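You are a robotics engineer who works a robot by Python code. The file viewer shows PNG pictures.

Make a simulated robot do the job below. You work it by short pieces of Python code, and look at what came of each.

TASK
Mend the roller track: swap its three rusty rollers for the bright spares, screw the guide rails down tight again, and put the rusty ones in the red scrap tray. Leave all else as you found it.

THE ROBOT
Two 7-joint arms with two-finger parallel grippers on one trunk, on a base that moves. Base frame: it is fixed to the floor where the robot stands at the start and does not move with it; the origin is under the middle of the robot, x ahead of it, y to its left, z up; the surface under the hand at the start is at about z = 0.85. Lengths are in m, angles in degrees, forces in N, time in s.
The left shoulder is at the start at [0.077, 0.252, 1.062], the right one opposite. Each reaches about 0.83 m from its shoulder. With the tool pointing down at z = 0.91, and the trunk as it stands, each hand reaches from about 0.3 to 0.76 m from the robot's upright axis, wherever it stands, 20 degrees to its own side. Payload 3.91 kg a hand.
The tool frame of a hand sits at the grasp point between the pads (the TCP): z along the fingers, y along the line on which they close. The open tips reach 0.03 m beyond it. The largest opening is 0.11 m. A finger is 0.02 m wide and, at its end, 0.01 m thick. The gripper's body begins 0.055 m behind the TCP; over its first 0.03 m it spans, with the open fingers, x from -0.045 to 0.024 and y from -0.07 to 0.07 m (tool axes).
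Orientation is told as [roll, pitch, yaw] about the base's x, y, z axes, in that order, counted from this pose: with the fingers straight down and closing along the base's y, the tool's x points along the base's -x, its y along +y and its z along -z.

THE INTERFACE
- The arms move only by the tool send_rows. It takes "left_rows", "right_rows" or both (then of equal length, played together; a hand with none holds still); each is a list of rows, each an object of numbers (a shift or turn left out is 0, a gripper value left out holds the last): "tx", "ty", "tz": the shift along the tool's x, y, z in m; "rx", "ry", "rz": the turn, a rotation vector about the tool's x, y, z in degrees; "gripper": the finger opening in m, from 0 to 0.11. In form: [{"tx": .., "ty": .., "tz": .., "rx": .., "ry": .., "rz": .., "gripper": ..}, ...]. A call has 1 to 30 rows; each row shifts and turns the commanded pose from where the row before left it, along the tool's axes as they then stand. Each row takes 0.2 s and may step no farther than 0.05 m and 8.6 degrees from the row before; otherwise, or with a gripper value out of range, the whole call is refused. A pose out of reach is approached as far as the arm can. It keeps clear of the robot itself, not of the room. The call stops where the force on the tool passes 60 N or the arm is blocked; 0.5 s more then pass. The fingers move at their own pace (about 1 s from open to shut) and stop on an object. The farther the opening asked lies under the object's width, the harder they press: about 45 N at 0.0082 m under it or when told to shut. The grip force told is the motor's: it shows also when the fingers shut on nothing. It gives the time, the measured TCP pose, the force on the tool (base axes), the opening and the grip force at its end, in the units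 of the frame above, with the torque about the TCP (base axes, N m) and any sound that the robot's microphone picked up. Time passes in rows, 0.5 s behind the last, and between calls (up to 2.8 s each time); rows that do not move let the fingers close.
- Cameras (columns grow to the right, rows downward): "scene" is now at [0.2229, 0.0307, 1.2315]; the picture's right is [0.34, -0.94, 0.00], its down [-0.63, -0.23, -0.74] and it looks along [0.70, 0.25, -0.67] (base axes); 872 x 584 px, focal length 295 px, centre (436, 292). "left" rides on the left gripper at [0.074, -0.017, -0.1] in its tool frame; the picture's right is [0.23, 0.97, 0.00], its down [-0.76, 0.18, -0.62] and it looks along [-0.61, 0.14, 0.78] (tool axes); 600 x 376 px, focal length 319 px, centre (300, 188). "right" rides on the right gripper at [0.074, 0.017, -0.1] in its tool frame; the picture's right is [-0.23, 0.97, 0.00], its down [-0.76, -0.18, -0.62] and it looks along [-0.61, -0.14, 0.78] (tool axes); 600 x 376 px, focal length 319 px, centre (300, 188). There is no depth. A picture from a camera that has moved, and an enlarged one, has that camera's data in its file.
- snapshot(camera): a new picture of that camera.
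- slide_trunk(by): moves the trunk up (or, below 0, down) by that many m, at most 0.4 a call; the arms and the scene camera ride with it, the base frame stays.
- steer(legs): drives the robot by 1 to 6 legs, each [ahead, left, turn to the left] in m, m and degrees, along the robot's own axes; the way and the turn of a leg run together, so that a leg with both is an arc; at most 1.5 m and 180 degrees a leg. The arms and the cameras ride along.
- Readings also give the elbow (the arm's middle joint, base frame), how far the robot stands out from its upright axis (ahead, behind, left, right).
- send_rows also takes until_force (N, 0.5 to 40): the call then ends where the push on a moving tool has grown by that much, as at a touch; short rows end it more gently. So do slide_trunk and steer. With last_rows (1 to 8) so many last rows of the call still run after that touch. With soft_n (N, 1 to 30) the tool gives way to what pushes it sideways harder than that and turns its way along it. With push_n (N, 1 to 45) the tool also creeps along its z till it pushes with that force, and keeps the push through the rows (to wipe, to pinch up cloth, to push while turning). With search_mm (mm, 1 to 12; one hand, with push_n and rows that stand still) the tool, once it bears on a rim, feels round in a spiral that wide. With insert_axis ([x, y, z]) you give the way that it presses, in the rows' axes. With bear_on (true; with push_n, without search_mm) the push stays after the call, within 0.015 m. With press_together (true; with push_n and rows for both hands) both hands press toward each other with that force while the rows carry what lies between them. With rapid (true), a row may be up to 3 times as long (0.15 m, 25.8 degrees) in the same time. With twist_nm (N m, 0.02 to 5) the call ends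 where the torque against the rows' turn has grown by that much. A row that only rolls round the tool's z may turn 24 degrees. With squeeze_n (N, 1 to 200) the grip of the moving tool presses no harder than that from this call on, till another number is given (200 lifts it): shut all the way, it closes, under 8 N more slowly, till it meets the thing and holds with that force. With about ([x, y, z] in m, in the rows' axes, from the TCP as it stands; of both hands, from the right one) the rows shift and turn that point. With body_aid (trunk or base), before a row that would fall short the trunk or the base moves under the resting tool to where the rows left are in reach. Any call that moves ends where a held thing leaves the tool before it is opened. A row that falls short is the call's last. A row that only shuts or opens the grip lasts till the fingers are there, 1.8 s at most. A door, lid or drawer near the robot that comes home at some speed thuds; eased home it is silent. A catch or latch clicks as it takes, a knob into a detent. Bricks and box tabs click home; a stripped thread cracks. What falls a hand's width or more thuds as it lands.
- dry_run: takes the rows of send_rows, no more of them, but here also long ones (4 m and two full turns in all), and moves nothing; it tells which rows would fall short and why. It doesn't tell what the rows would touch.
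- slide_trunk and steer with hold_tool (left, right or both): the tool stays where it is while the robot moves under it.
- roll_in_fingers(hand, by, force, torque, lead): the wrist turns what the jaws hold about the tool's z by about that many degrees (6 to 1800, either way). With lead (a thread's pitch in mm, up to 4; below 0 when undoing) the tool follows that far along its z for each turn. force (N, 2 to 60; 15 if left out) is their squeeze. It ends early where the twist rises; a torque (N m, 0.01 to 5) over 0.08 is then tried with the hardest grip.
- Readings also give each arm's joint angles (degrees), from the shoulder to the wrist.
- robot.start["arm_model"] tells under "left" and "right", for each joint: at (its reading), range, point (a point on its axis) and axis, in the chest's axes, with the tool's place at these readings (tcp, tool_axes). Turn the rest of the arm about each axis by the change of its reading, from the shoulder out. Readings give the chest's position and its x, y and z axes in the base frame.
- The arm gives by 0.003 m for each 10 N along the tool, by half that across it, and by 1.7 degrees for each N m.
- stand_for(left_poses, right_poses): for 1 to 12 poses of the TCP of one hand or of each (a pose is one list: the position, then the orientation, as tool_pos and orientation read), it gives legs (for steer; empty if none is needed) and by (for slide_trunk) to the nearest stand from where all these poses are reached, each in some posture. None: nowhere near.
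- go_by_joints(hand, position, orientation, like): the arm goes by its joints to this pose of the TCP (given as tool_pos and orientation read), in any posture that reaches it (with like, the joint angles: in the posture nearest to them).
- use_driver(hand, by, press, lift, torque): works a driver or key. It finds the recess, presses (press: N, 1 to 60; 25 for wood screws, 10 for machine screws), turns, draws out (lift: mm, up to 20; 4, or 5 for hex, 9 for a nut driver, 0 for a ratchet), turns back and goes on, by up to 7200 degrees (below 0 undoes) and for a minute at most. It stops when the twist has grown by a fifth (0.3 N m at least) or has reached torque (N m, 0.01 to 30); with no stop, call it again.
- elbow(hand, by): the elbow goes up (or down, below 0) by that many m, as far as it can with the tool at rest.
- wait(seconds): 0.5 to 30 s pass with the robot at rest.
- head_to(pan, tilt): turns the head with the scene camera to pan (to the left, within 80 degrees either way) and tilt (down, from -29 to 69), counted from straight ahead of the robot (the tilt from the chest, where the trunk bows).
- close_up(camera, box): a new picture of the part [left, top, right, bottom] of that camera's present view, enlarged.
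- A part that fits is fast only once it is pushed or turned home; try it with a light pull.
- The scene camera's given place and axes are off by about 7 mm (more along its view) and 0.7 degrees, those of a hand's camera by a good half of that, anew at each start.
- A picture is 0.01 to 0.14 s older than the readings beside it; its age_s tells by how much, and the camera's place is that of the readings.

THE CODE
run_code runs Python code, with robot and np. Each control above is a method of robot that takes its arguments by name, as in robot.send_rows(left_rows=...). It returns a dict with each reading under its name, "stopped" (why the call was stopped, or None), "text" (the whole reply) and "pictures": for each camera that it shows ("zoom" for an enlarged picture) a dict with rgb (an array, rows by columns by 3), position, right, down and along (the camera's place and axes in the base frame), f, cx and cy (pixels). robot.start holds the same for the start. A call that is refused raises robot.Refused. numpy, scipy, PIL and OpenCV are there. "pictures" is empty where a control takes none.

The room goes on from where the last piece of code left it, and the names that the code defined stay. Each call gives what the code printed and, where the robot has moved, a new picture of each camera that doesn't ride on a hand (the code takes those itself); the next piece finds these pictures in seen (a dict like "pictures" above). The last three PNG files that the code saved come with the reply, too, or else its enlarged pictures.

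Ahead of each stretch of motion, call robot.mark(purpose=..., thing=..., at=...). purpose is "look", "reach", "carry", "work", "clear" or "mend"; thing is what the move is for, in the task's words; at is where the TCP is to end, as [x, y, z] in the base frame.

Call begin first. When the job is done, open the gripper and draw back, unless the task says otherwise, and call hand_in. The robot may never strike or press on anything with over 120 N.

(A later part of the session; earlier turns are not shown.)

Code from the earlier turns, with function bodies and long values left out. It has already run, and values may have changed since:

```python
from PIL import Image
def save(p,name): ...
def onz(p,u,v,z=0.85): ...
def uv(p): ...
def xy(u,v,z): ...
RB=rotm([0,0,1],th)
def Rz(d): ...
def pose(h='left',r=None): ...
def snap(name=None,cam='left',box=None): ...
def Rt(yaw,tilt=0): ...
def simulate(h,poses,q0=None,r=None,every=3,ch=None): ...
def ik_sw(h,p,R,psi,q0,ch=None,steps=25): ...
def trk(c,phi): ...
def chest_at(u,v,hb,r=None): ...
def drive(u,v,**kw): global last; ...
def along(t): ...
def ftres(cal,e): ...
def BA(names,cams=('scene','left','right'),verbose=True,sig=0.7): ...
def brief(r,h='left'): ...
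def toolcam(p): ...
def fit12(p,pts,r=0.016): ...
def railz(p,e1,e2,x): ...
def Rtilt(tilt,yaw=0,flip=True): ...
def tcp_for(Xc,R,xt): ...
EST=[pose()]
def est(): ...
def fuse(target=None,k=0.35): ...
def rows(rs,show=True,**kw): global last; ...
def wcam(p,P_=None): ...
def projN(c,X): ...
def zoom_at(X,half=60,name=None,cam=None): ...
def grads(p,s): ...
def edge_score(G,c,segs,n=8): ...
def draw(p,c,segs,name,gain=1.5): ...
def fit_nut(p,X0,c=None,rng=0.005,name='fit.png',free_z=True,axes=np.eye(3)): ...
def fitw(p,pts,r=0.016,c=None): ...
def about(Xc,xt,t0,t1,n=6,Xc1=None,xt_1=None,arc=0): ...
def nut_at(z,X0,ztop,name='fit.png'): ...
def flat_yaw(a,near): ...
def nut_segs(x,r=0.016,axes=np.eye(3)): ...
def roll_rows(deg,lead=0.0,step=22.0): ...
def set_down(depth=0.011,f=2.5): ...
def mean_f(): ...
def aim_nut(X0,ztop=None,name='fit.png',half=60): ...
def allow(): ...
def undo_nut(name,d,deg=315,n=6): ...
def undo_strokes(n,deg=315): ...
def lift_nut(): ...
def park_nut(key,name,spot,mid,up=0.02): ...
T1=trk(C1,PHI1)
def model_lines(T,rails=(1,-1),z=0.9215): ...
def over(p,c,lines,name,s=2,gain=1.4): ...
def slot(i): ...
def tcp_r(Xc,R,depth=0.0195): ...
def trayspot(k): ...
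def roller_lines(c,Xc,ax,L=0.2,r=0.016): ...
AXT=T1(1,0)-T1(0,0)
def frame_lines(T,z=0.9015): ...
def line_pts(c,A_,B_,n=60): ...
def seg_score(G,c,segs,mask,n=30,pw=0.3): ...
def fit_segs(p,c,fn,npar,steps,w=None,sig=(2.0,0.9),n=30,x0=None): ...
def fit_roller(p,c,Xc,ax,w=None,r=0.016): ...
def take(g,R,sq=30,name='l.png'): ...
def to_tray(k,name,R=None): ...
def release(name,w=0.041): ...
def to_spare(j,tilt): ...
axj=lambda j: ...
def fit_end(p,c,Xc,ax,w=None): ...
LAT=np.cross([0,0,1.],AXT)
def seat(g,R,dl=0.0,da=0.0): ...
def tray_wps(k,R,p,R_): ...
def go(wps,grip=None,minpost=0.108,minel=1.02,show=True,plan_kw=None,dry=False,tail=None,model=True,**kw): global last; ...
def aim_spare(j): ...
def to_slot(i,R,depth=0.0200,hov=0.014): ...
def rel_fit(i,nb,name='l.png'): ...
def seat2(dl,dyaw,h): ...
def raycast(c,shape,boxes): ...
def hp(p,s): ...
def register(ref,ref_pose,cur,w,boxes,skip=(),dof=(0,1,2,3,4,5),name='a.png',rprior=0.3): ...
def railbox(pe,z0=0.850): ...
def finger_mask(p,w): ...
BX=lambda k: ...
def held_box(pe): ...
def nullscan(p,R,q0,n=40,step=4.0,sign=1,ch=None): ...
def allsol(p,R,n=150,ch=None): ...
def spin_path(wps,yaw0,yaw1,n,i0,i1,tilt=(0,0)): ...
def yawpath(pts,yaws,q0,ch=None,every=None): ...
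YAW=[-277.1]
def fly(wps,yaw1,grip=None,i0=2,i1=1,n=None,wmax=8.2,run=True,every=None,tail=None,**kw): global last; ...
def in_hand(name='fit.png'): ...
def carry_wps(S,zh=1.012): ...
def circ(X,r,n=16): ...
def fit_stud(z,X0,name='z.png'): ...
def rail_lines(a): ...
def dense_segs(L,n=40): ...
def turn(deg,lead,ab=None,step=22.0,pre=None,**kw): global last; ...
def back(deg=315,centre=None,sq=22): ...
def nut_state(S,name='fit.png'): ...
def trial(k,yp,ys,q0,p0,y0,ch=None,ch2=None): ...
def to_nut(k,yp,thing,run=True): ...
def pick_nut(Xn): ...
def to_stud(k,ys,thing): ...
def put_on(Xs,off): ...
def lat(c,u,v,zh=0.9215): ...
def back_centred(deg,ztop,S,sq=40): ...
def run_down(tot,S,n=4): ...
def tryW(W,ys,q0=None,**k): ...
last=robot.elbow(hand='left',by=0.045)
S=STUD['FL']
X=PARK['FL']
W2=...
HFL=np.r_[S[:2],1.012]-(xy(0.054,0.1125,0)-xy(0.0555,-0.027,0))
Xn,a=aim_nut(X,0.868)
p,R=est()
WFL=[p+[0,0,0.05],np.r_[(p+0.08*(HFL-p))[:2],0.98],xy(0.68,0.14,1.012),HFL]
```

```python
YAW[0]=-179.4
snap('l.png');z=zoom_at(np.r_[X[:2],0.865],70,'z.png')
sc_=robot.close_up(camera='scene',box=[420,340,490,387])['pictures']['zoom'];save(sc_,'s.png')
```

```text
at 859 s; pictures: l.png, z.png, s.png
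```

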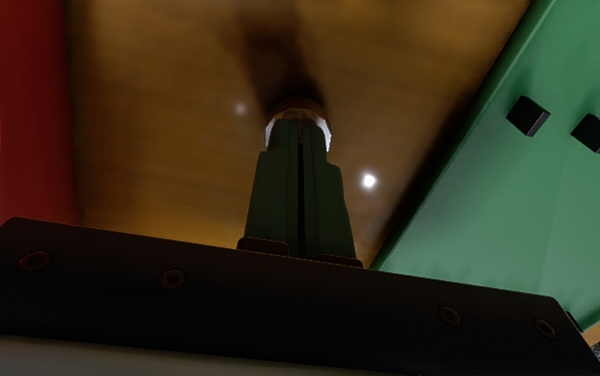

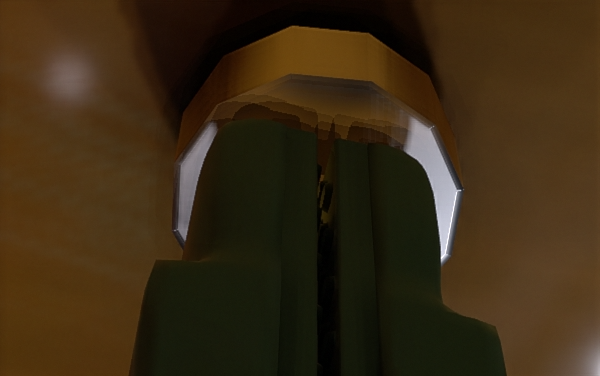

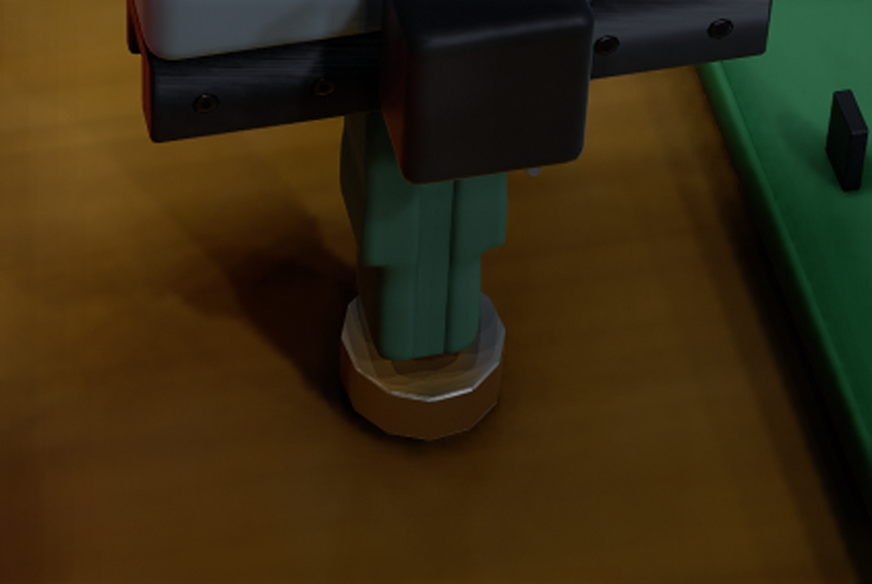

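```python
robot.mark(purpose="mend",thing="thumb nut for the far rail's left stud",at=[float(Xn[0]),float(Xn[1]),0.8825])
rows([{'gripper':0.044}])
Xn,a=aim_nut(Xn,None,half=70,name='f0.png');print(uv(Xn),uv(est()[0]))
```

```text
t=859.8 left uvz=[ 0.6149 -0.1882  0.9015] rpyB=[   0.1    0.  -179.4] F=[-0.2 -0.3 -0.2] M=[0.   0.01 0.01] w=0.0437 g=0.0 q=[-58.1, 140.5, 22.1, 94.6, -68.0, 38.0, 89.1] el=[0.585 0.01  1.329]
fit [ 0.616  -0.1896  0.8674] 23.4
[ 0.6163 -0.1896  0.8674] [ 0.6165 -0.1886  0.9007]
at 860 s; pictures: scene, f0.png
```

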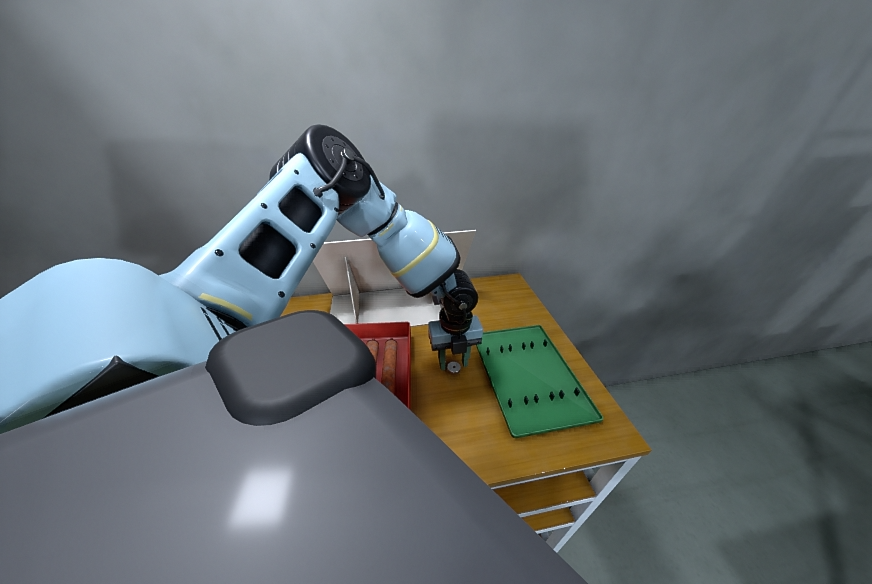

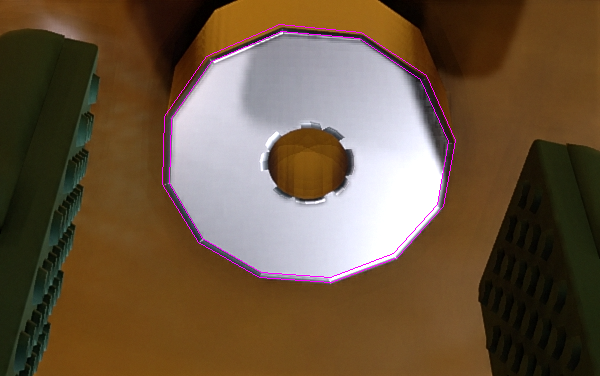

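```python
g=np.r_[Xn[:2],0.8818];R=Rt(-180);YAW[0]=-180
go([(g+[0,0,0.012],R),(g,R)],until_force=4,plan_kw=dict(vmax=0.004,ease=(0,0)))
rows([{'gripper':0.0},{},{}],squeeze_n=20);print(mean_f())
o=in_hand('f0.png')
rows([dict(tz=-0.001),dict(tz=-0.002),dict(tz=-0.004),dict(tz=-0.005),{},{}]);print(mean_f())
o2=in_hand('f1.png')
```

```text
t=861.2 left uvz=[ 0.6163 -0.1884  0.882 ] rpyB=[  0.1   0.  180. ] F=[-0.1 -0.1  0.1] M=[-0.05  0.01 -0.01] w=0.0437 g=0.0 q=[-61.2, 141.4, 22.4, 92.6, -68.2, 36.2, 88.7] el=[ 0.586 -0.001  1.312]
t=862.8 left uvz=[ 0.6157 -0.1889  0.8818] rpyB=[  0.1   0.  180. ] F=[ 1.5 -0.8  0.1] M=[0.01 0.04 0.  ] w=0.0294 g=17.5 q=[-61.3, 141.5, 22.5, 92.5, -68.1, 36.3, 88.6] el=[0.578 0.004 1.316]
[-0.07 -0.17  0.1 ]
nut top in tool axes mm [ 0.45 -0.06 13.26] angle 22.7
t=864.1 left uvz=[ 0.6147 -0.1897  0.8948] rpyB=[  0.1   0.  180. ] F=[-0.3  0.1 -0.6] M=[-0.02 -0.02 -0.03] w=0.0294 g=17.4 q=[-59.1, 141.0, 22.1, 93.8, -67.8, 37.3, 88.6] el=[0.584 0.005 1.322]
[ 0.05  0.34 -0.44]
nut top in tool axes mm [-0.87 -0.21 15.1 ] angle 22.4
at 864 s; pictures: scene, f0.png, f1.png
```

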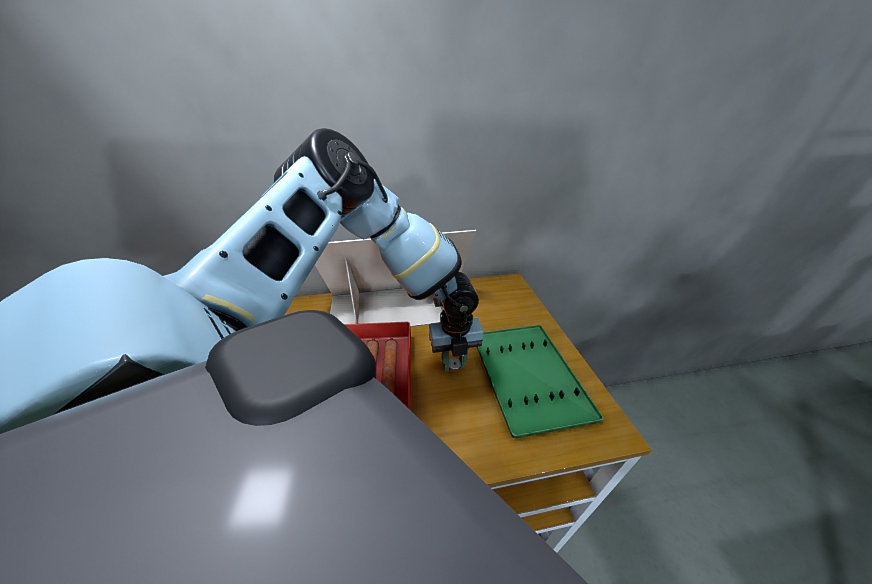

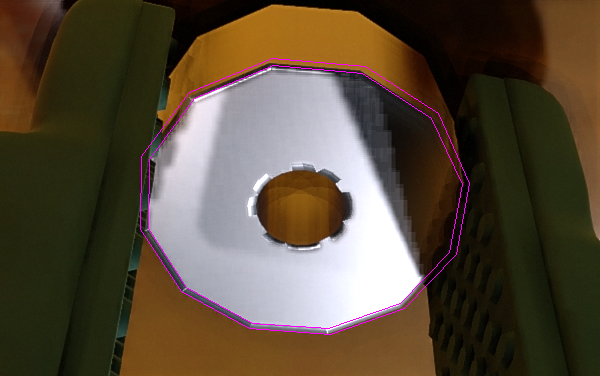

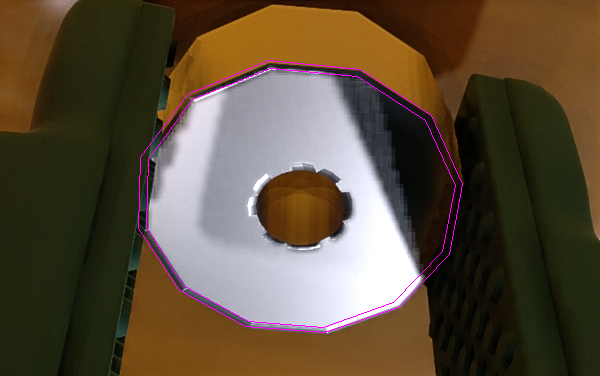

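```python
robot.mark(purpose="carry",thing="thumb nut for the far rail's left stud",at=[float(S[0]),float(S[1]),0.959])
p,R=est()
WFL=[p+[0,0,0.04],np.r_[(p+0.08*(HFL-p))[:2],0.98],xy(0.68,0.14,1.012),HFL]
fly(WFL,14)
assert 0.028<last['left_width']<0.032
simulate('left',[(est()[0]+xy(0.054,0.1125,0)-xy(0.0555,-0.027,0),est()[1])],every=1,ch=chest_at(0.054,0.1125,-55.1))
assert simulate.m[0]>0.15 and simulate.m[1]>0.12
drive(0.054,0.1125);fuse()
snap('l.png');o2=in_hand()
z=zoom_at(np.r_[S[:2],0.935],45,'z.png')
```

```text
t=870.3 left uvz=[0.7549 0.4697 1.0132] rpyB=[ 0.5 -0.2 13.8] F=[ 0.5  0.6 -1.2] M=[ 0.01 -0.01 -0.01] w=0.0294 g=17.8 q=[24.8, 109.6, -98.4, 49.3, -8.8, 59.7, 160.6] el=[0.522 0.31  1.333]
0 [0.752 0.609 1.012] [ 25. 110. -99.  49.  -9.  60. 161.] err 0.000 elbow [0.52 0.45 1.33] post 0.244 0.244
min post elbow 0.244 link 0.244, min elbow z 1.33, max err 0.0000
t=872.3 left uvz=[0.7536 0.6098 1.0141] rpyB=[ 0.  -0.1 13.9] F=[ 0.2 -0.6 -0.7] M=[0. 0. 0.] w=0.0294 g=17.3 q=[25.3, 109.3, -98.9, 48.5, -8.4, 60.4, 160.2] el=[0.521 0.45  1.331]
base [0.061  0.1103 0.    ] -55.0
nut top in tool axes mm [-0.66 -0.07 14.91] angle 6.6
at 872 s; pictures: scene, l.png, fit.png, z.png
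```

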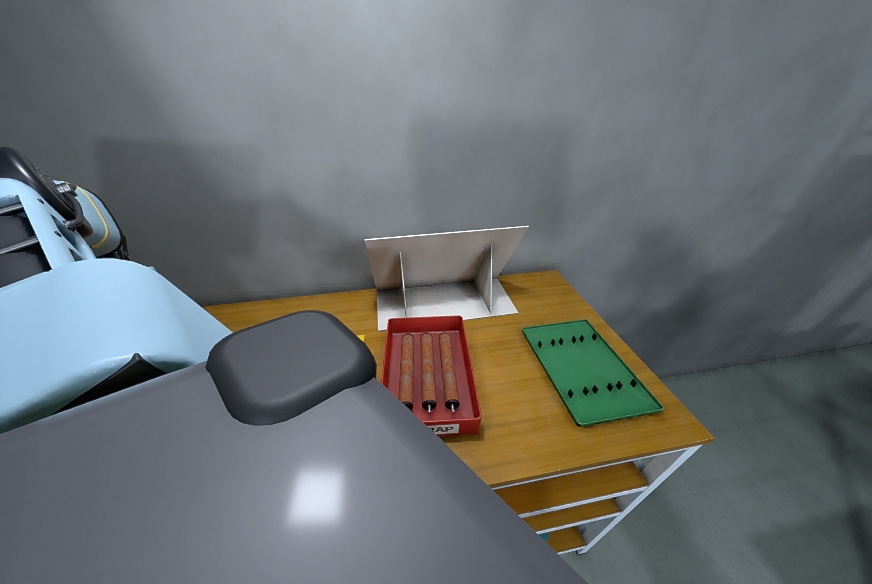

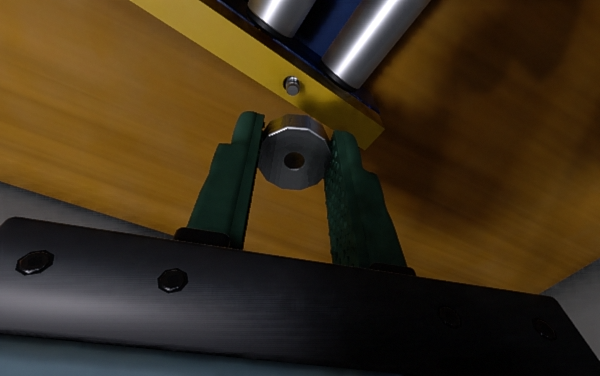

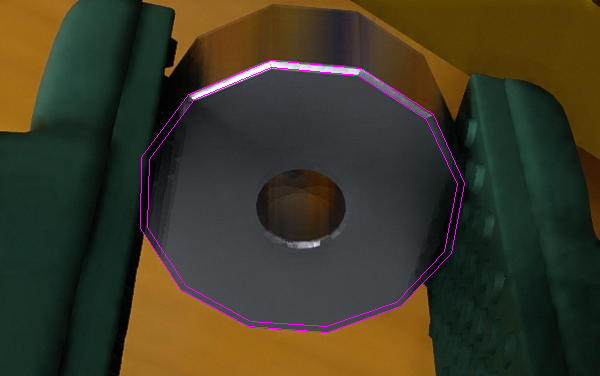

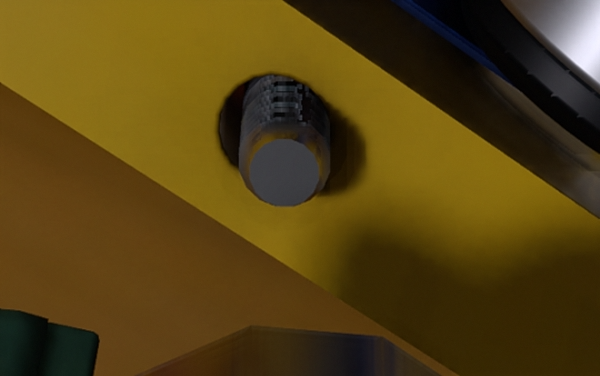

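```python
Xs=fit_stud(z,onz(wcam(z),285,172,0.9335));print(uv(S))
off=np.array([-0.0005,-0.0001,0.0146])
assert np.linalg.norm((Xs-S)[:2])<0.005
put_on(Xs,off)
```

```text
stud [0.7516 0.6068 0.9335] r 3.04
[0.752  0.6088 0.    ]
t=875.8 left uvz=[0.7502 0.608  0.9598] rpyB=[ 0.  -0.1 13.9] F=[0.1 1.1 0.2] M=[0.02 0.01 0.  ] w=0.0294 g=17.5 q=[26.4, 103.7, -102.9, 47.5, -5.2, 55.7, 158.8] el=[0.53  0.453 1.298]
    ["stopped in row 8 (left hand): the force on the tool changed by as much as was asked; the commanded pose now lies on the row's line, as far along as the tool got"]
[0.14 1.1  0.2 ] nut top z 0.9452
at 876 s; pictures: scene, z.png, l.png, z2.png
```

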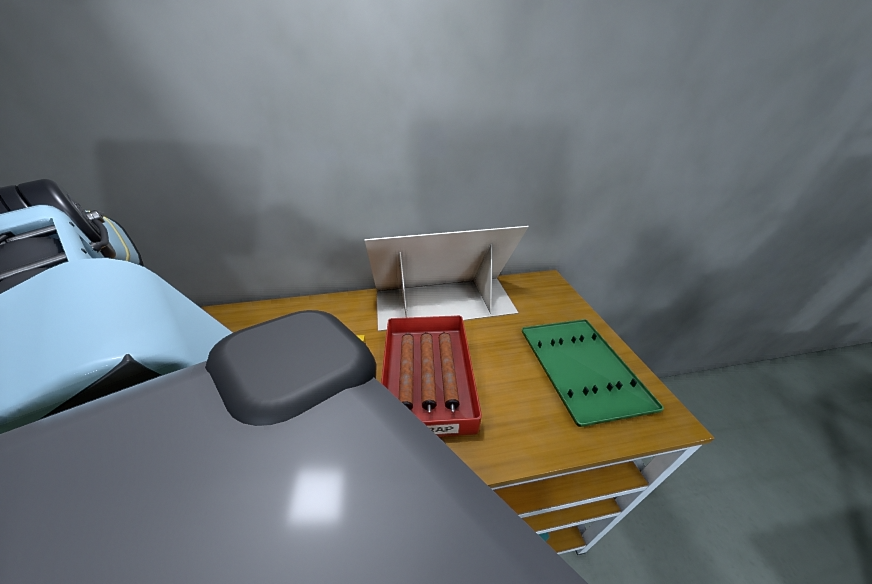

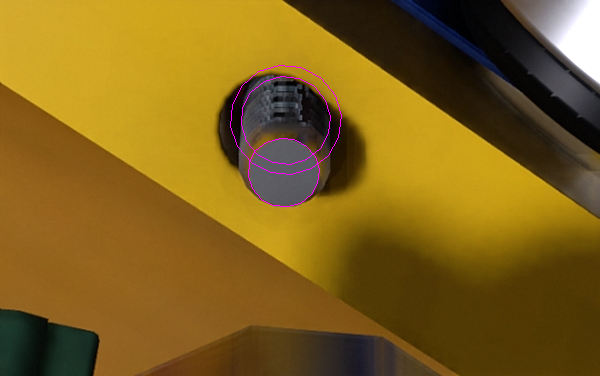

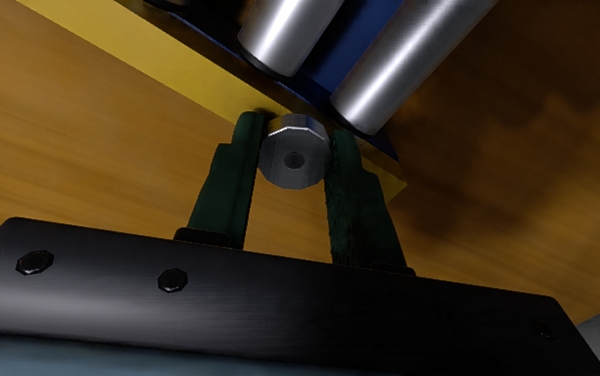

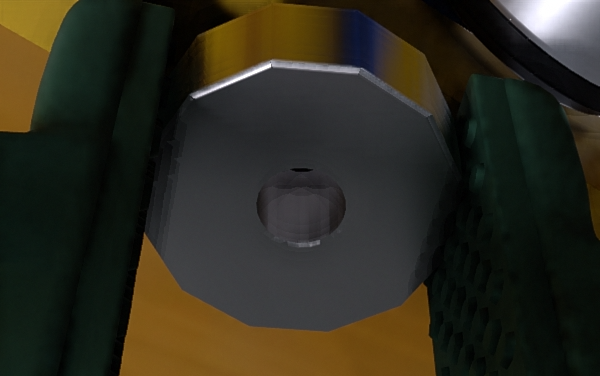

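```python
p,R=est();YAW[0]=13.9
q,m=yawpath([p,p],[13.9,13.9-315],last['left_joint angles']);print(np.round(q),np.round(m,3));assert m[0]>0.15 and m[1]>0.1 and m[3]<0.002
robot.mark(purpose="work",thing="screw the far rail's left thumb nut down",at=[float(Xs[0]),float(Xs[1]),0.955])
turn(315,0.00125*315/360+0.0009,step=20,twist_nm=0.15)
snap('l.png');z=zoom_at(est()[0]+est()[1]@[0,0,0.016],70,'z.png')
if not last['stopped'] and np.linalg.norm(last['left_ft_force'])<12:
    Xc=back_centred(315,0.9436,Xs)
    turn(315,0.00125*315/360,twist_nm=0.2);tot=630
```

```text
[  78.  109. -116.   47.  -50.   63. -140.] [0.188 0.188 1.27  0.   ]
t=879.6 left uvz=[0.7514 0.6074 0.9587] rpyB=[ 0.  -0.1 58.7] F=[-2.5 -1.   0.2] M=[-0.06 -0.01  0.06] w=0.0294 g=17.5 q=[75.6, 108.7, -116.1, 47.3, -47.0, 62.5, -140.5] el=[0.491 0.492 1.272]
   yaw -301.2
fit [0.7495 0.6079 0.946 ] 21.7
  centre [0.7507 0.6086 0.9436] tcp [0.751  0.6077 0.9581] [ 0.1 -0.  14. ]
t=884.9 left uvz=[0.75   0.6084 0.9597] rpyB=[ 0.   0.2 13.7] F=[-0.8  0.5  0.8] M=[0.06 0.02 0.06] w=0.0288 g=38.2 q=[27.0, 103.5, -103.5, 46.7, -4.8, 56.6, 158.3] el=[0.53  0.447 1.294]
t=888.5 left uvz=[0.7508 0.608  0.9579] rpyB=[ 0.   0.  58.7] F=[ 2.7 -1.   5. ] M=[-0.04  0.01  0.02] w=0.0287 g=39.1 q=[77.5, 109.2, -116.1, 47.1, -48.2, 63.1, -140.5] el=[0.49  0.494 1.268]
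   yaw -301.2
at 888 s; pictures: scene, l.png, z.png, fit.png
```

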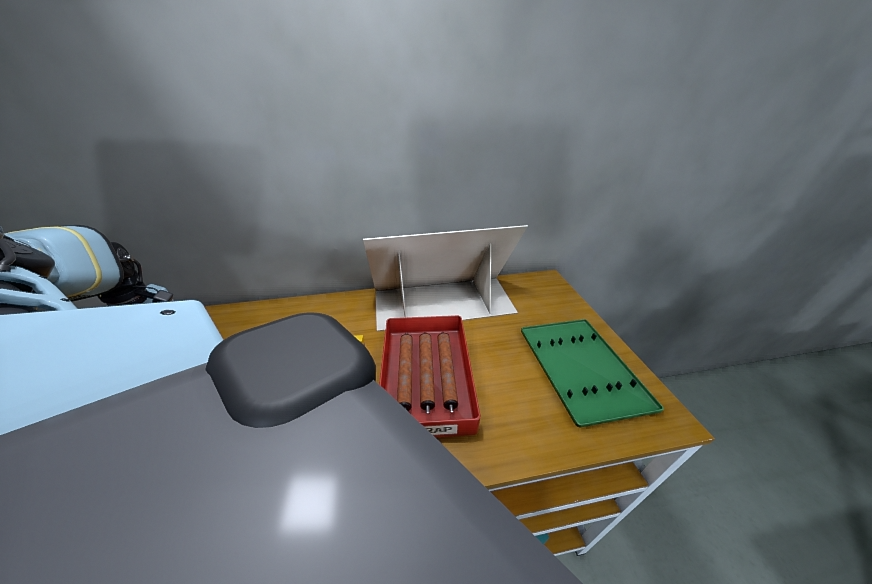

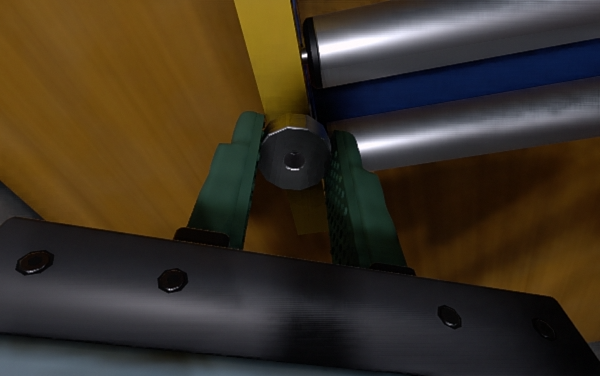

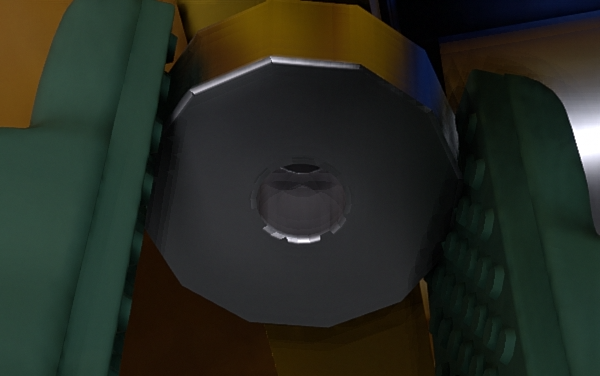

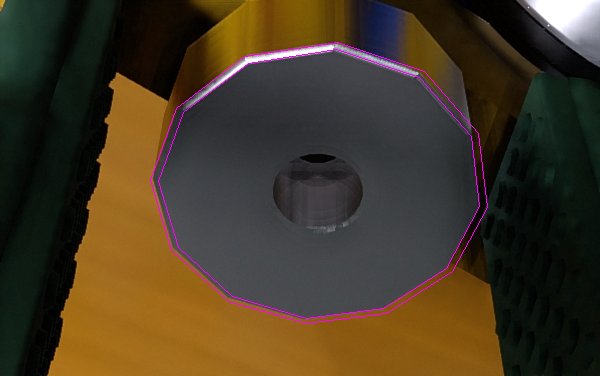

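```python
nut_state(Xc,'f0.png')
for i in range(2):
    back(sq=42);turn(315,0.00125*315/360,twist_nm=0.25);tot+=315;nut_state(Xc)
    if last['stopped'] or last['left_ft_force'][2]>4.5: break
print(tot)
```

```text
nut top [0.7506 0.6086 0.9425] angle 6.6
  regrip w 0.0287 F [-0.8 -0.6 -0.1] q7 157.7 None
t=897.0 left uvz=[0.7512 0.6077 0.9576] rpyB=[-0.1  0.  58.4] F=[ 0.8 -0.3  2.3] M=[0.02 0.01 0.04] w=0.0287 g=44.5 q=[76.7, 108.8, -116.4, 47.0, -47.5, 62.7, -140.9] el=[0.494 0.496 1.27 ]
   yaw -301.3
   nut top [0.751  0.608  0.9406] angle 21.7
  regrip w 0.0287 F [-0.6 -1.1 -0.2] q7 156.8 None
t=905.1 left uvz=[0.7508 0.6079 0.955 ] rpyB=[-0.1  0.  58.4] F=[-1.4 -4.  -0.1] M=[-0.12 -0.37  0.01] w=0.0287 g=45.0 q=[77.4, 109.0, -116.5, 46.9, -46.9, 62.8, -141.5] el=[0.493 0.49  1.267]
   yaw -301.3
   nut top [0.7511 0.6081 0.9403] angle 5.8
1260
at 905 s; pictures: scene, f0.png, fit.png
```

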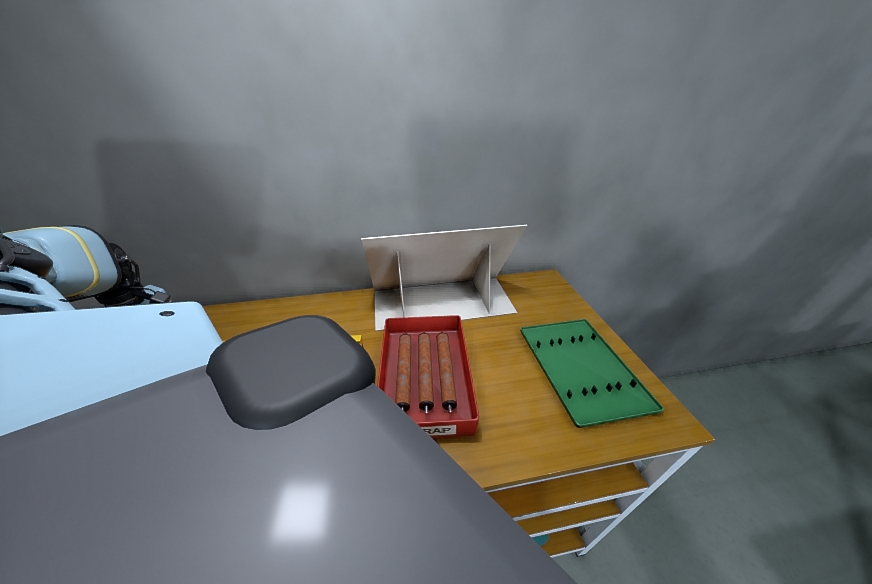

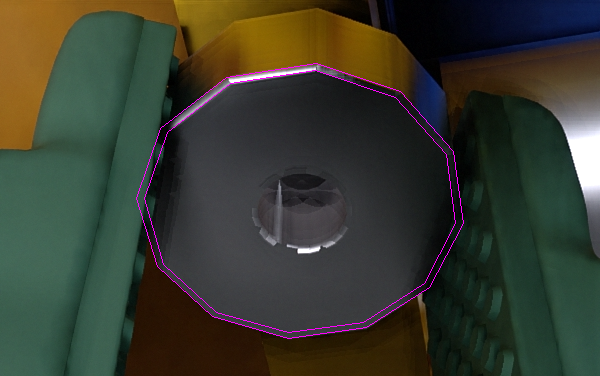

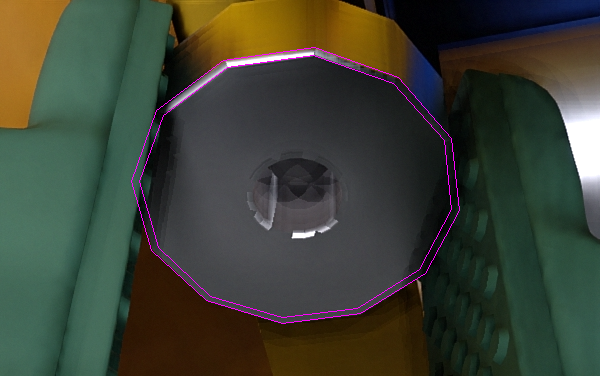

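```python
tot=run_down(tot,Xc,n=2)
```

```text
regrip w 0.0287 F [-0.6 -0.1  0.5] q7 157.9 None
t=915.2 left uvz=[0.7518 0.6072 0.9536] rpyB=[ -0.1   0.2 118.5] F=[ 0.1 -0.3  0.6] M=[ 0.02 -0.   -0.3 ] w=0.0287 g=45.1 q=[69.3, 107.4, -116.4, 46.5, -38.9, 60.6, -83.9] el=[0.501 0.486 1.277]
    ['stopped in row 20 (left hand): the torque grew by the amount asked; the commanded pose is now the measured one']
   yaw -241.5
total 1515
   nut top [0.7521 0.607  0.9381] angle 20.8
at 915 s; pictures: scene, fit.png, l.png
```

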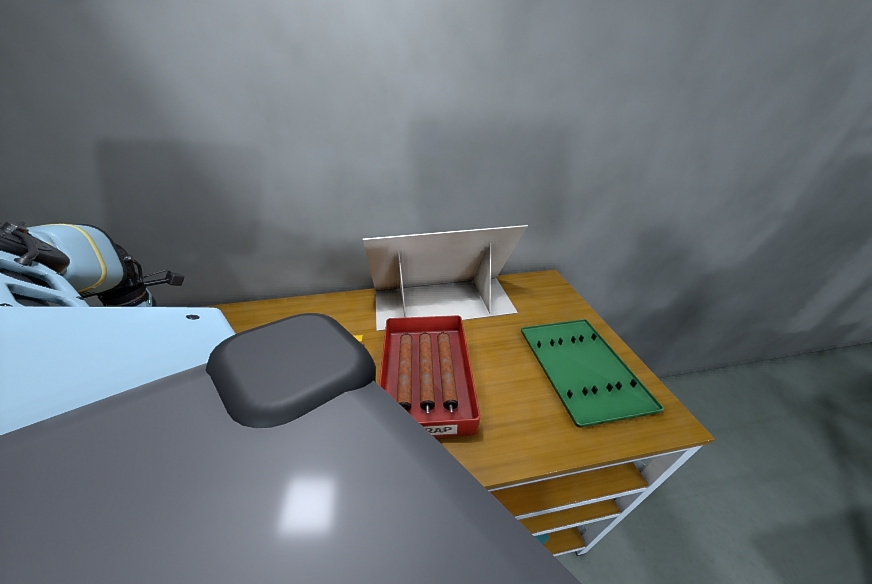

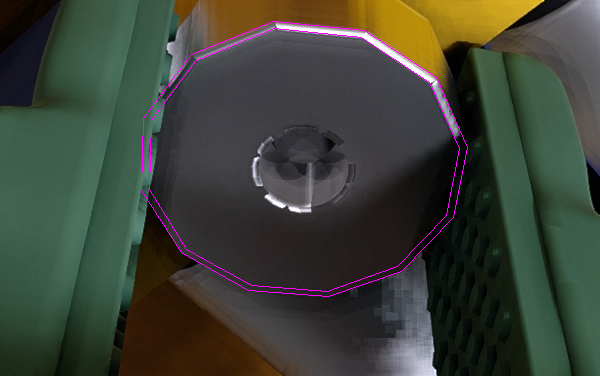

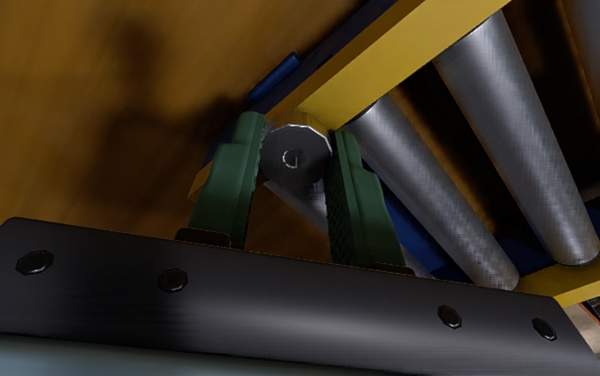

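```python
print([np.round(uv(slot(i)),4) for i in (4,5)],AXT,LAT)
T2=trk(np.array([0.822,0.597]),1.0)
GA,GB=-0.02,-0.055
p,R=est();G0=T1(GA,GB,0.906);G1=T2(GA,GB,0.917);print(uv(G0),uv(G1))
for tl in (-10,-18):
    ax=Rt(-187.1,tl)[:,2]
    poses=spin_path([p+[0,0,0.035],np.r_[(p+0.15*(G0-p))[:2],1.0],G0-ax*0.085,G0-ax*0.05],YAW[0],-187.1,14,2,13,tilt=(0,tl))
    poses+=[(G0-ax*s,Rt(-187.1,tl)) for s in (0.03,0.015,0)]
    poses+=[(G0+(G1-G0)*s,Rt(-187.1+8.1*s,tl)) for s in np.linspace(0,1,10)]
    simulate('left',poses,every=3)
```

```text
[array([0.6081, 0.3769, 0.896 ]), array([0.6149, 0.4315, 0.896 ])] [0.9954 0.0958 0.    ] [-0.0958  0.9954  0.    ]
[0.5883 0.3793 0.906 ] [0.803  0.5417 0.917 ]
0 [0.752 0.607 0.966] [  67.  109. -113.   48.  -41.   61.  -83.] err 0.000 elbow [0.5  0.49 1.28] post 0.199 0.199
3 [0.716 0.558 1.   ] [ 56. 122. -99.  74. -47.  54. -63.] err 0.000 elbow [0.46 0.5  1.35] post 0.162 0.162
6 [0.662 0.49  0.999] [ 47. 131. -96. 100. -48.  38. -36.] err 0.000 elbow [0.43 0.49 1.4 ] post 0.159 0.159
9 [0.608 0.423 0.997] [ 30. 136. -90. 121. -50.  17.  -7.] err 0.000 elbow [0.44 0.45 1.46] post 0.207 0.207
12 [0.578 0.381 0.965] [  3. 134. -80. 131. -45.  -8.  10.] err 0.000 elbow [0.5  0.37 1.46] post 0.307 0.307
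15 [0.586 0.38  0.921] [ -6. 127. -74. 126. -41. -13.   9.] err 0.000 elbow [0.54 0.36 1.42] post 0.330 0.316
18 [0.612 0.397 0.907] [ -1. 123. -76. 119. -45.  -8.  11.] err 0.000 elbow [0.54 0.38 1.4 ] post 0.310 0.309
21 [0.684 0.451 0.911] [ 28. 118. -91. 100. -48.  14.   7.] err 0.000 elbow [0.5  0.45 1.37] post 0.233 0.233
24 [0.755 0.506 0.915] [ 44. 111. -99.  76. -40.  31.  -7.] err 0.000 elbow [0.51 0.47 1.32] post 0.220 0.220
26 [0.803 0.542 0.917] [  52.  102. -105.   54.  -31.   42.  -16.] err 0.000 elbow [0.53 0.46 1.28] post 0.241 0.241
min post elbow 0.155 link 0.155, min elbow z 1.28, max err 0.0001
0 [0.752 0.607 0.966] [  67.  109. -113.   48.  -41.   61.  -83.] err 0.000 elbow [0.5  0.49 1.28] post 0.199 0.199
3 [0.714 0.557 1.   ] [  57.  122. -100.   75.  -47.   54.  -64.] err 0.000 elbow [0.45 0.51 1.35] post 0.158 0.158
6 [0.658 0.489 0.999] [ 49. 132. -98. 101. -47.  35. -38.] err 0.000 elbow [0.42 0.5  1.4 ] post 0.148 0.148
9 [0.599 0.423 0.996] [ 31. 138. -95. 125. -48.   7. -12.] err 0.000 elbow [0.43 0.45 1.46] post 0.200 0.200
12 [0.57  0.381 0.963] [  6. 133. -85. 136. -35. -21.  -4.] err 0.000 elbow [0.5  0.38 1.45] post 0.294 0.289
15 [0.584 0.38  0.92 ] [  1. 124. -80. 130. -31. -24.  -6.] err 0.000 elbow [0.53 0.38 1.41] post 0.306 0.298
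18 [0.612 0.397 0.907] [  3. 121. -81. 122. -33. -19.  -3.] err 0.000 elbow [0.53 0.39 1.4 ] post 0.296 0.296
21 [0.684 0.451 0.911] [ 23. 118. -92. 104. -43.  -0.   3.] err 0.000 elbow [0.51 0.44 1.38] post 0.242 0.242
24 [0.755 0.506 0.915] [  47.  113. -102.   82.  -41.   19.   -6.] err 0.000 elbow [0.5  0.48 1.33] post 0.207 0.207
26 [0.803 0.542 0.917] [  58.  107. -109.   63.  -35.   30.  -15.] err 0.000 elbow [0.51 0.48 1.29] post 0.217 0.217
min post elbow 0.146 link 0.146, min elbow z 1.28, max err 0.0001
at 915 s; pictures: none, as the robot has not moved
```

```python
feet=np.array([[a,b] for a in(-0.114,0.114) for b in(-0.195,0.195)])
def need(ga,gb,s,W=54,Lf=18,mu=1.0,h=0.046):
    c0=np.array([0.6149,0.4315]);c1=np.array([0.822,0.597]);phi=-7.1+8.1*s;Rm=Rz(phi)[:2,:2];g=np.array([ga,gb])
    G0_=c0+Rz(-7.1)[:2,:2]@g;G1_=c1+Rz(1.0)[:2,:2]@g;v=Rm.T@(G1_-G0_);w=np.radians(8.1);F=np.zeros(2)
    for _ in range(5):
        A=np.c_[np.ones(4),feet].T;N=np.linalg.lstsq(A,np.r_[W-Lf,-Lf*g+F*h],rcond=None)[0]
        r=feet-g;vv=v+w*np.c_[-r[:,1],r[:,0]];f=mu*N[:,None]*vv/np.linalg.norm(vv,axis=1)[:,None]
        F=f.sum(0);M=(r[:,0]*f[:,1]-r[:,1]*f[:,0]).sum()
    return np.round(F,1),round(M,2),np.round(N,1)
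for g in ((0,0),(0.02,0),(0.03,0),(0,-0.055),(-0.02,-0.055),(-0.035,-0.055)):
    print(g,[need(*g,s)[1] for s in (0,0.5,1)],need(*g,0.5))
for tl in (0,-5):
    GA,GB=-0.03,-0.055;G0=T1(GA,GB,0.906);G1=T2(GA,GB,0.917);ax=Rt(-187.1,tl)[:,2]
    poses=spin_path([p+[0,0,0.035],np.r_[(p+0.15*(G0-p))[:2],1.0],G0-ax*0.085,G0-ax*0.05],YAW[0],-187.1,14,2,13,tilt=(0,tl))
    poses+=[(G0-ax*s,Rt(-187.1,tl)) for s in (0.03,0.015,0)]
    poses+=[(G0+(G1-G0)*s,Rt(-187.1+8.1*s,tl)) for s in np.linspace(0,1,10)]
    simulate('left',poses,every=3)
```

```text
(0, 0) [np.float64(0.46), np.float64(0.43), np.float64(0.39)] (array([26.1, 24.6]), np.float64(0.43), array([ 4.9,  7.8, 10.2, 13.1]))
(0.02, 0) [np.float64(-0.32), np.float64(-0.3), np.float64(-0.27)] (array([26.2, 24.5]), np.float64(-0.3), array([ 5.7,  8.6,  9.4, 12.3]))
(0.03, 0) [np.float64(-0.71), np.float64(-0.66), np.float64(-0.6)] (array([26.3, 24.4]), np.float64(-0.66), array([ 6.1,  9. ,  9. , 11.9]))
(0, -0.055) [np.float64(-1.57), np.float64(-1.75), np.float64(-1.92)] (array([25.9, 24.9]), np.float64(-1.75), array([ 3.7,  9.1,  8.9, 14.3]))
(-0.02, -0.055) [np.float64(-0.78), np.float64(-1.01), np.float64(-1.24)] (array([25.8, 25. ]), np.float64(-1.01), array([ 2.9,  8.3,  9.7, 15.1]))
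(-0.035, -0.055) [np.float64(-0.18), np.float64(-0.45), np.float64(-0.72)] (array([25.7, 25. ]), np.float64(-0.45), array([ 2.3,  7.8, 10.2, 15.7]))
0 [0.752 0.607 0.966] [  67.  109. -113.   48.  -41.   61.  -83.] err 0.000 elbow [0.5  0.49 1.28] post 0.199 0.199
3 [0.715 0.559 1.   ] [ 55. 121. -99.  74. -48.  55. -62.] err 0.000 elbow [0.46 0.5  1.35] post 0.165 0.165
6 [0.663 0.491 0.999] [ 44. 129. -93.  98. -50.  42. -33.] err 0.000 elbow [0.44 0.49 1.4 ] post 0.171 0.171
9 [0.611 0.423 0.997] [ 29. 134. -86. 117. -51.  28.  -4.] err 0.000 elbow [0.45 0.44 1.45] post 0.211 0.211
12 [0.578 0.381 0.966] [ 12. 132. -79. 125. -53.  12.  17.] err 0.000 elbow [0.49 0.39 1.45] post 0.276 0.276
15 [0.578 0.381 0.921] [  2. 125. -75. 122. -55.   5.  21.] err 0.000 elbow [0.53 0.38 1.42] post 0.306 0.306
18 [0.602 0.398 0.907] [ 10. 121. -79. 115. -55.  11.  19.] err 0.000 elbow [0.52 0.41 1.4 ] post 0.280 0.280
21 [0.674 0.452 0.911] [ 29. 116. -89.  95. -46.  28.   4.] err 0.000 elbow [0.51 0.45 1.36] post 0.234 0.234
24 [0.745 0.506 0.915] [ 38. 108. -94.  70. -37.  43.  -8.] err 0.000 elbow [0.52 0.46 1.31] post 0.238 0.238
26 [0.793 0.541 0.917] [ 42.  97. -98.  44. -29.  56. -18.] err 0.000 elbow [0.54 0.44 1.26] post 0.265 0.264
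min post elbow 0.163 link 0.163, min elbow z 1.26, max err 0.0002
0 [0.752 0.607 0.966] [  67.  109. -113.   48.  -41.   61.  -83.] err 0.000 elbow [0.5  0.49 1.28] post 0.199 0.199
3 [0.714 0.559 1.   ] [ 56. 122. -99.  75. -47.  54. -63.] err 0.000 elbow [0.46 0.5  1.35] post 0.163 0.163
6 [0.66  0.491 0.999] [ 45. 130. -95.  99. -49.  40. -34.] err 0.000 elbow [0.43 0.49 1.41] post 0.165 0.165
9 [0.605 0.423 0.997] [ 29. 136. -89. 120. -51.  22.  -6.] err 0.000 elbow [0.44 0.44 1.46] post 0.209 0.209
12 [0.573 0.381 0.965] [  6. 134. -80. 129. -50.   1.  15.] err 0.000 elbow [0.5  0.37 1.46] post 0.296 0.296
15 [0.577 0.381 0.921] [ -4. 127. -74. 125. -48.  -6.  15.] err 0.000 elbow [0.54 0.36 1.42] post 0.326 0.321
18 [0.602 0.398 0.907] [  2. 122. -77. 118. -51.  -0.  16.] err 0.000 elbow [0.53 0.39 1.4 ] post 0.301 0.300
21 [0.674 0.452 0.911] [ 30. 117. -91.  99. -48.  21.   6.] err 0.000 elbow [0.5  0.45 1.37] post 0.231 0.231
24 [0.745 0.506 0.915] [ 42. 110. -97.  75. -39.  36.  -7.] err 0.000 elbow [0.51 0.47 1.32] post 0.226 0.226
26 [0.793 0.541 0.917] [  47.  101. -102.   52.  -31.   48.  -16.] err 0.000 elbow [0.53 0.45 1.27] post 0.249 0.249
min post elbow 0.159 link 0.159, min elbow z 1.27, max err 0.0001
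at 915 s; pictures: none, as the robot has not moved
```

```python
GA,GB=-0.045,-0.055;print([need(GA,GB,s)[1] for s in (0,0.5,1)])
p,R=est();G0=T1(GA,GB,0.906)
robot.mark(purpose="clear",thing="tightened thumb nut",at=[float(x) for x in p+[0,0,0.035]])
rows([{'gripper':0.041}],show=False)
robot.mark(purpose="reach",thing="roller track, to slide it back to its place",at=[float(x) for x in G0])
fly([p+[0,0,0.03],np.r_[(p+0.12*(G0-p))[:2],0.995],np.r_[(p+0.9*(G0-p))[:2],0.985],G0+[0,0,0.05]],-187.1,i0=3,n=13)
cur=snap('l.png');c=wcam(cur);over(cur,c,model_lines(T1),'a.png')
```

```text
[np.float64(0.22), np.float64(-0.08), np.float64(-0.38)]
t=918.9 left uvz=[0.5641 0.38   0.9583] rpyB=[  0.   -0.1 173.4] F=[0.5 1.1 0. ] M=[-0.03 -0.   -0.04] w=0.0407 g=0.0 q=[7.9, 132.3, -78.8, 127.4, -47.6, 7.7, 13.4] el=[0.502 0.381 1.452]
at 919 s; pictures: scene, l.png, a.png
```

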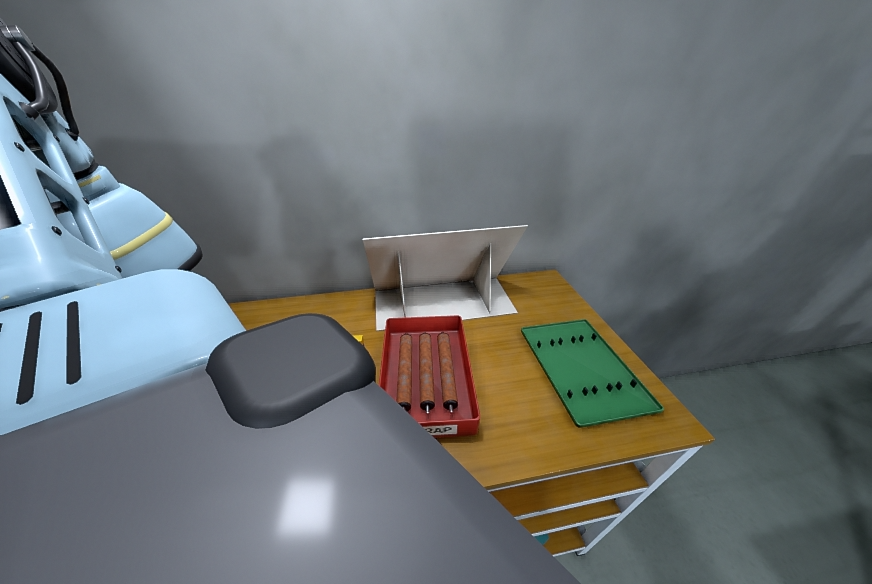

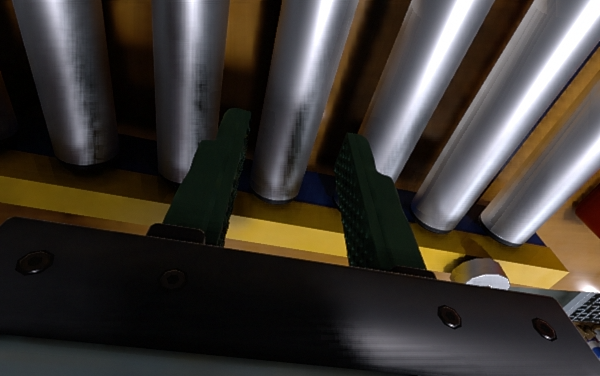

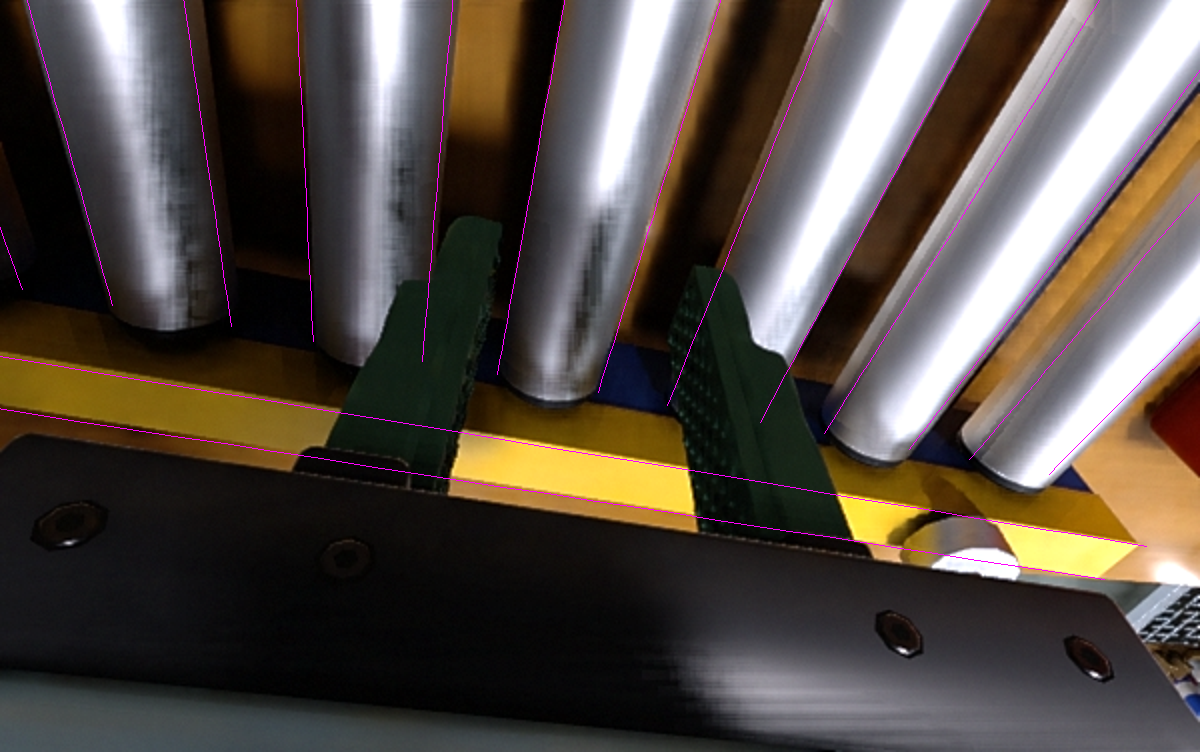

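```python
x=fit_roller(cur,c,slot(4),AXT);print('roller lat/yaw/z',x)
G0=T1(GA,GB,0.906)+LAT*np.clip(x[0],-0.0015,0.0015);R=Rt(-187.1)
go([(G0+[0,0,0.038],R),(G0,R)],until_force=6,plan_kw=dict(vmax=0.007,ease=(0,0)))
assert not last['stopped']
rows([{'gripper':0.0},{},{}],squeeze_n=200);print(mean_f())
robot.mark(purpose="carry",thing="roller track, back to its place",at=[float(x) for x in T2(GA,GB,0.915)])
rows([dict(tz=-0.003),dict(tz=-0.004),dict(tz=-0.003),{},{},{}]);print(mean_f())
grip_pic=snap('l.png')
```

```text
roller lat/yaw/z [ 0.0002 -0.1618 -0.0015]
t=921.3 left uvz=[0.5659 0.3831 0.9058] rpyB=[  0.   -0.1 173.4] F=[-0.5  1.5  0. ] M=[ 0.02  0.03 -0.06] w=0.0407 g=0.1 q=[-3.5, 124.0, -73.5, 123.1, -47.3, -0.2, 14.9] el=[0.542 0.369 1.403]
t=922.2 left uvz=[0.5656 0.3828 0.9058] rpyB=[  0.   -0.1 173.4] F=[-1.  -0.1  0. ] M=[-0.02 -0.01 -0.04] w=0.0309 g=45.0 q=[-3.5, 124.0, -73.5, 123.1, -47.3, -0.2, 14.9] el=[0.542 0.369 1.403]
[-0.34 -0.42  0.42]
t=923.5 left uvz=[0.5648 0.3826 0.907 ] rpyB=[  0.3  -0.2 173.3] F=[ -1.2  -2.  -26.8] M=[-0.03 -0.03 -0.08] w=0.0309 g=44.3 q=[-2.7, 124.3, -74.0, 123.5, -47.4, 0.0, 14.7] el=[0.539 0.373 1.405]
[ -1.28  -2.53 -26.78]
at 924 s; pictures: scene, l.png
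```

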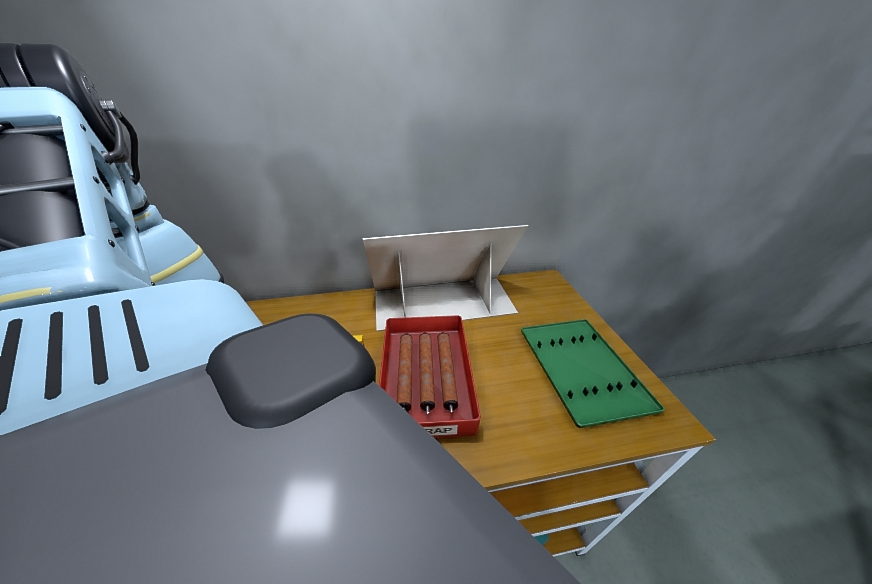

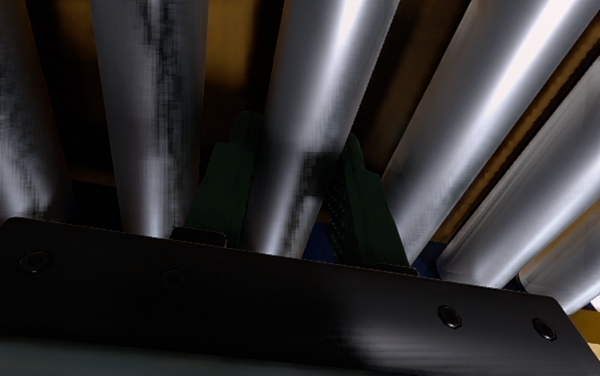

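```python
P0=np.r_[G0[:2],0.9141];P1=np.r_[(T2(GA,GB,0)+RB@[0.004,0.003,0])[:2],0.9141]
SP=[0.0]
def push_to(s1,vmax=0.009):
    s0=SP[0];wp=[(P0+(P1-P0)*s,Rt(-187.1+8.1*s)) for s in ((s0+0.01,s1) if s0==0 else (s1,))]
    go(wp,plan_kw=dict(vmax=vmax,smooth=False,ease=(2,2)));SP[0]=s1
    cur=snap('l.png');g=lambda p:np.clip(p['rgb'].astype(float).mean(2)*1.6,0,255)
    Image.fromarray(np.stack([g(grip_pic),g(cur),g(cur)],-1).astype(np.uint8)).resize((1200,752),Image.BICUBIC).save('a.png')
push_to(0.23)
```

```text
t=925.8 left uvz=[0.6022 0.4104 0.9082] rpyB=[  1.2  -1.5 174.1] F=[-20.5 -20.5 -22.3] M=[-0.15  0.34 -0.51] w=0.031 g=45.0 q=[16.1, 120.4, -84.0, 112.2, -45.4, 15.2, 7.0] el=[0.514 0.422 1.392]
at 926 s; pictures: scene, l.png, a.png
```

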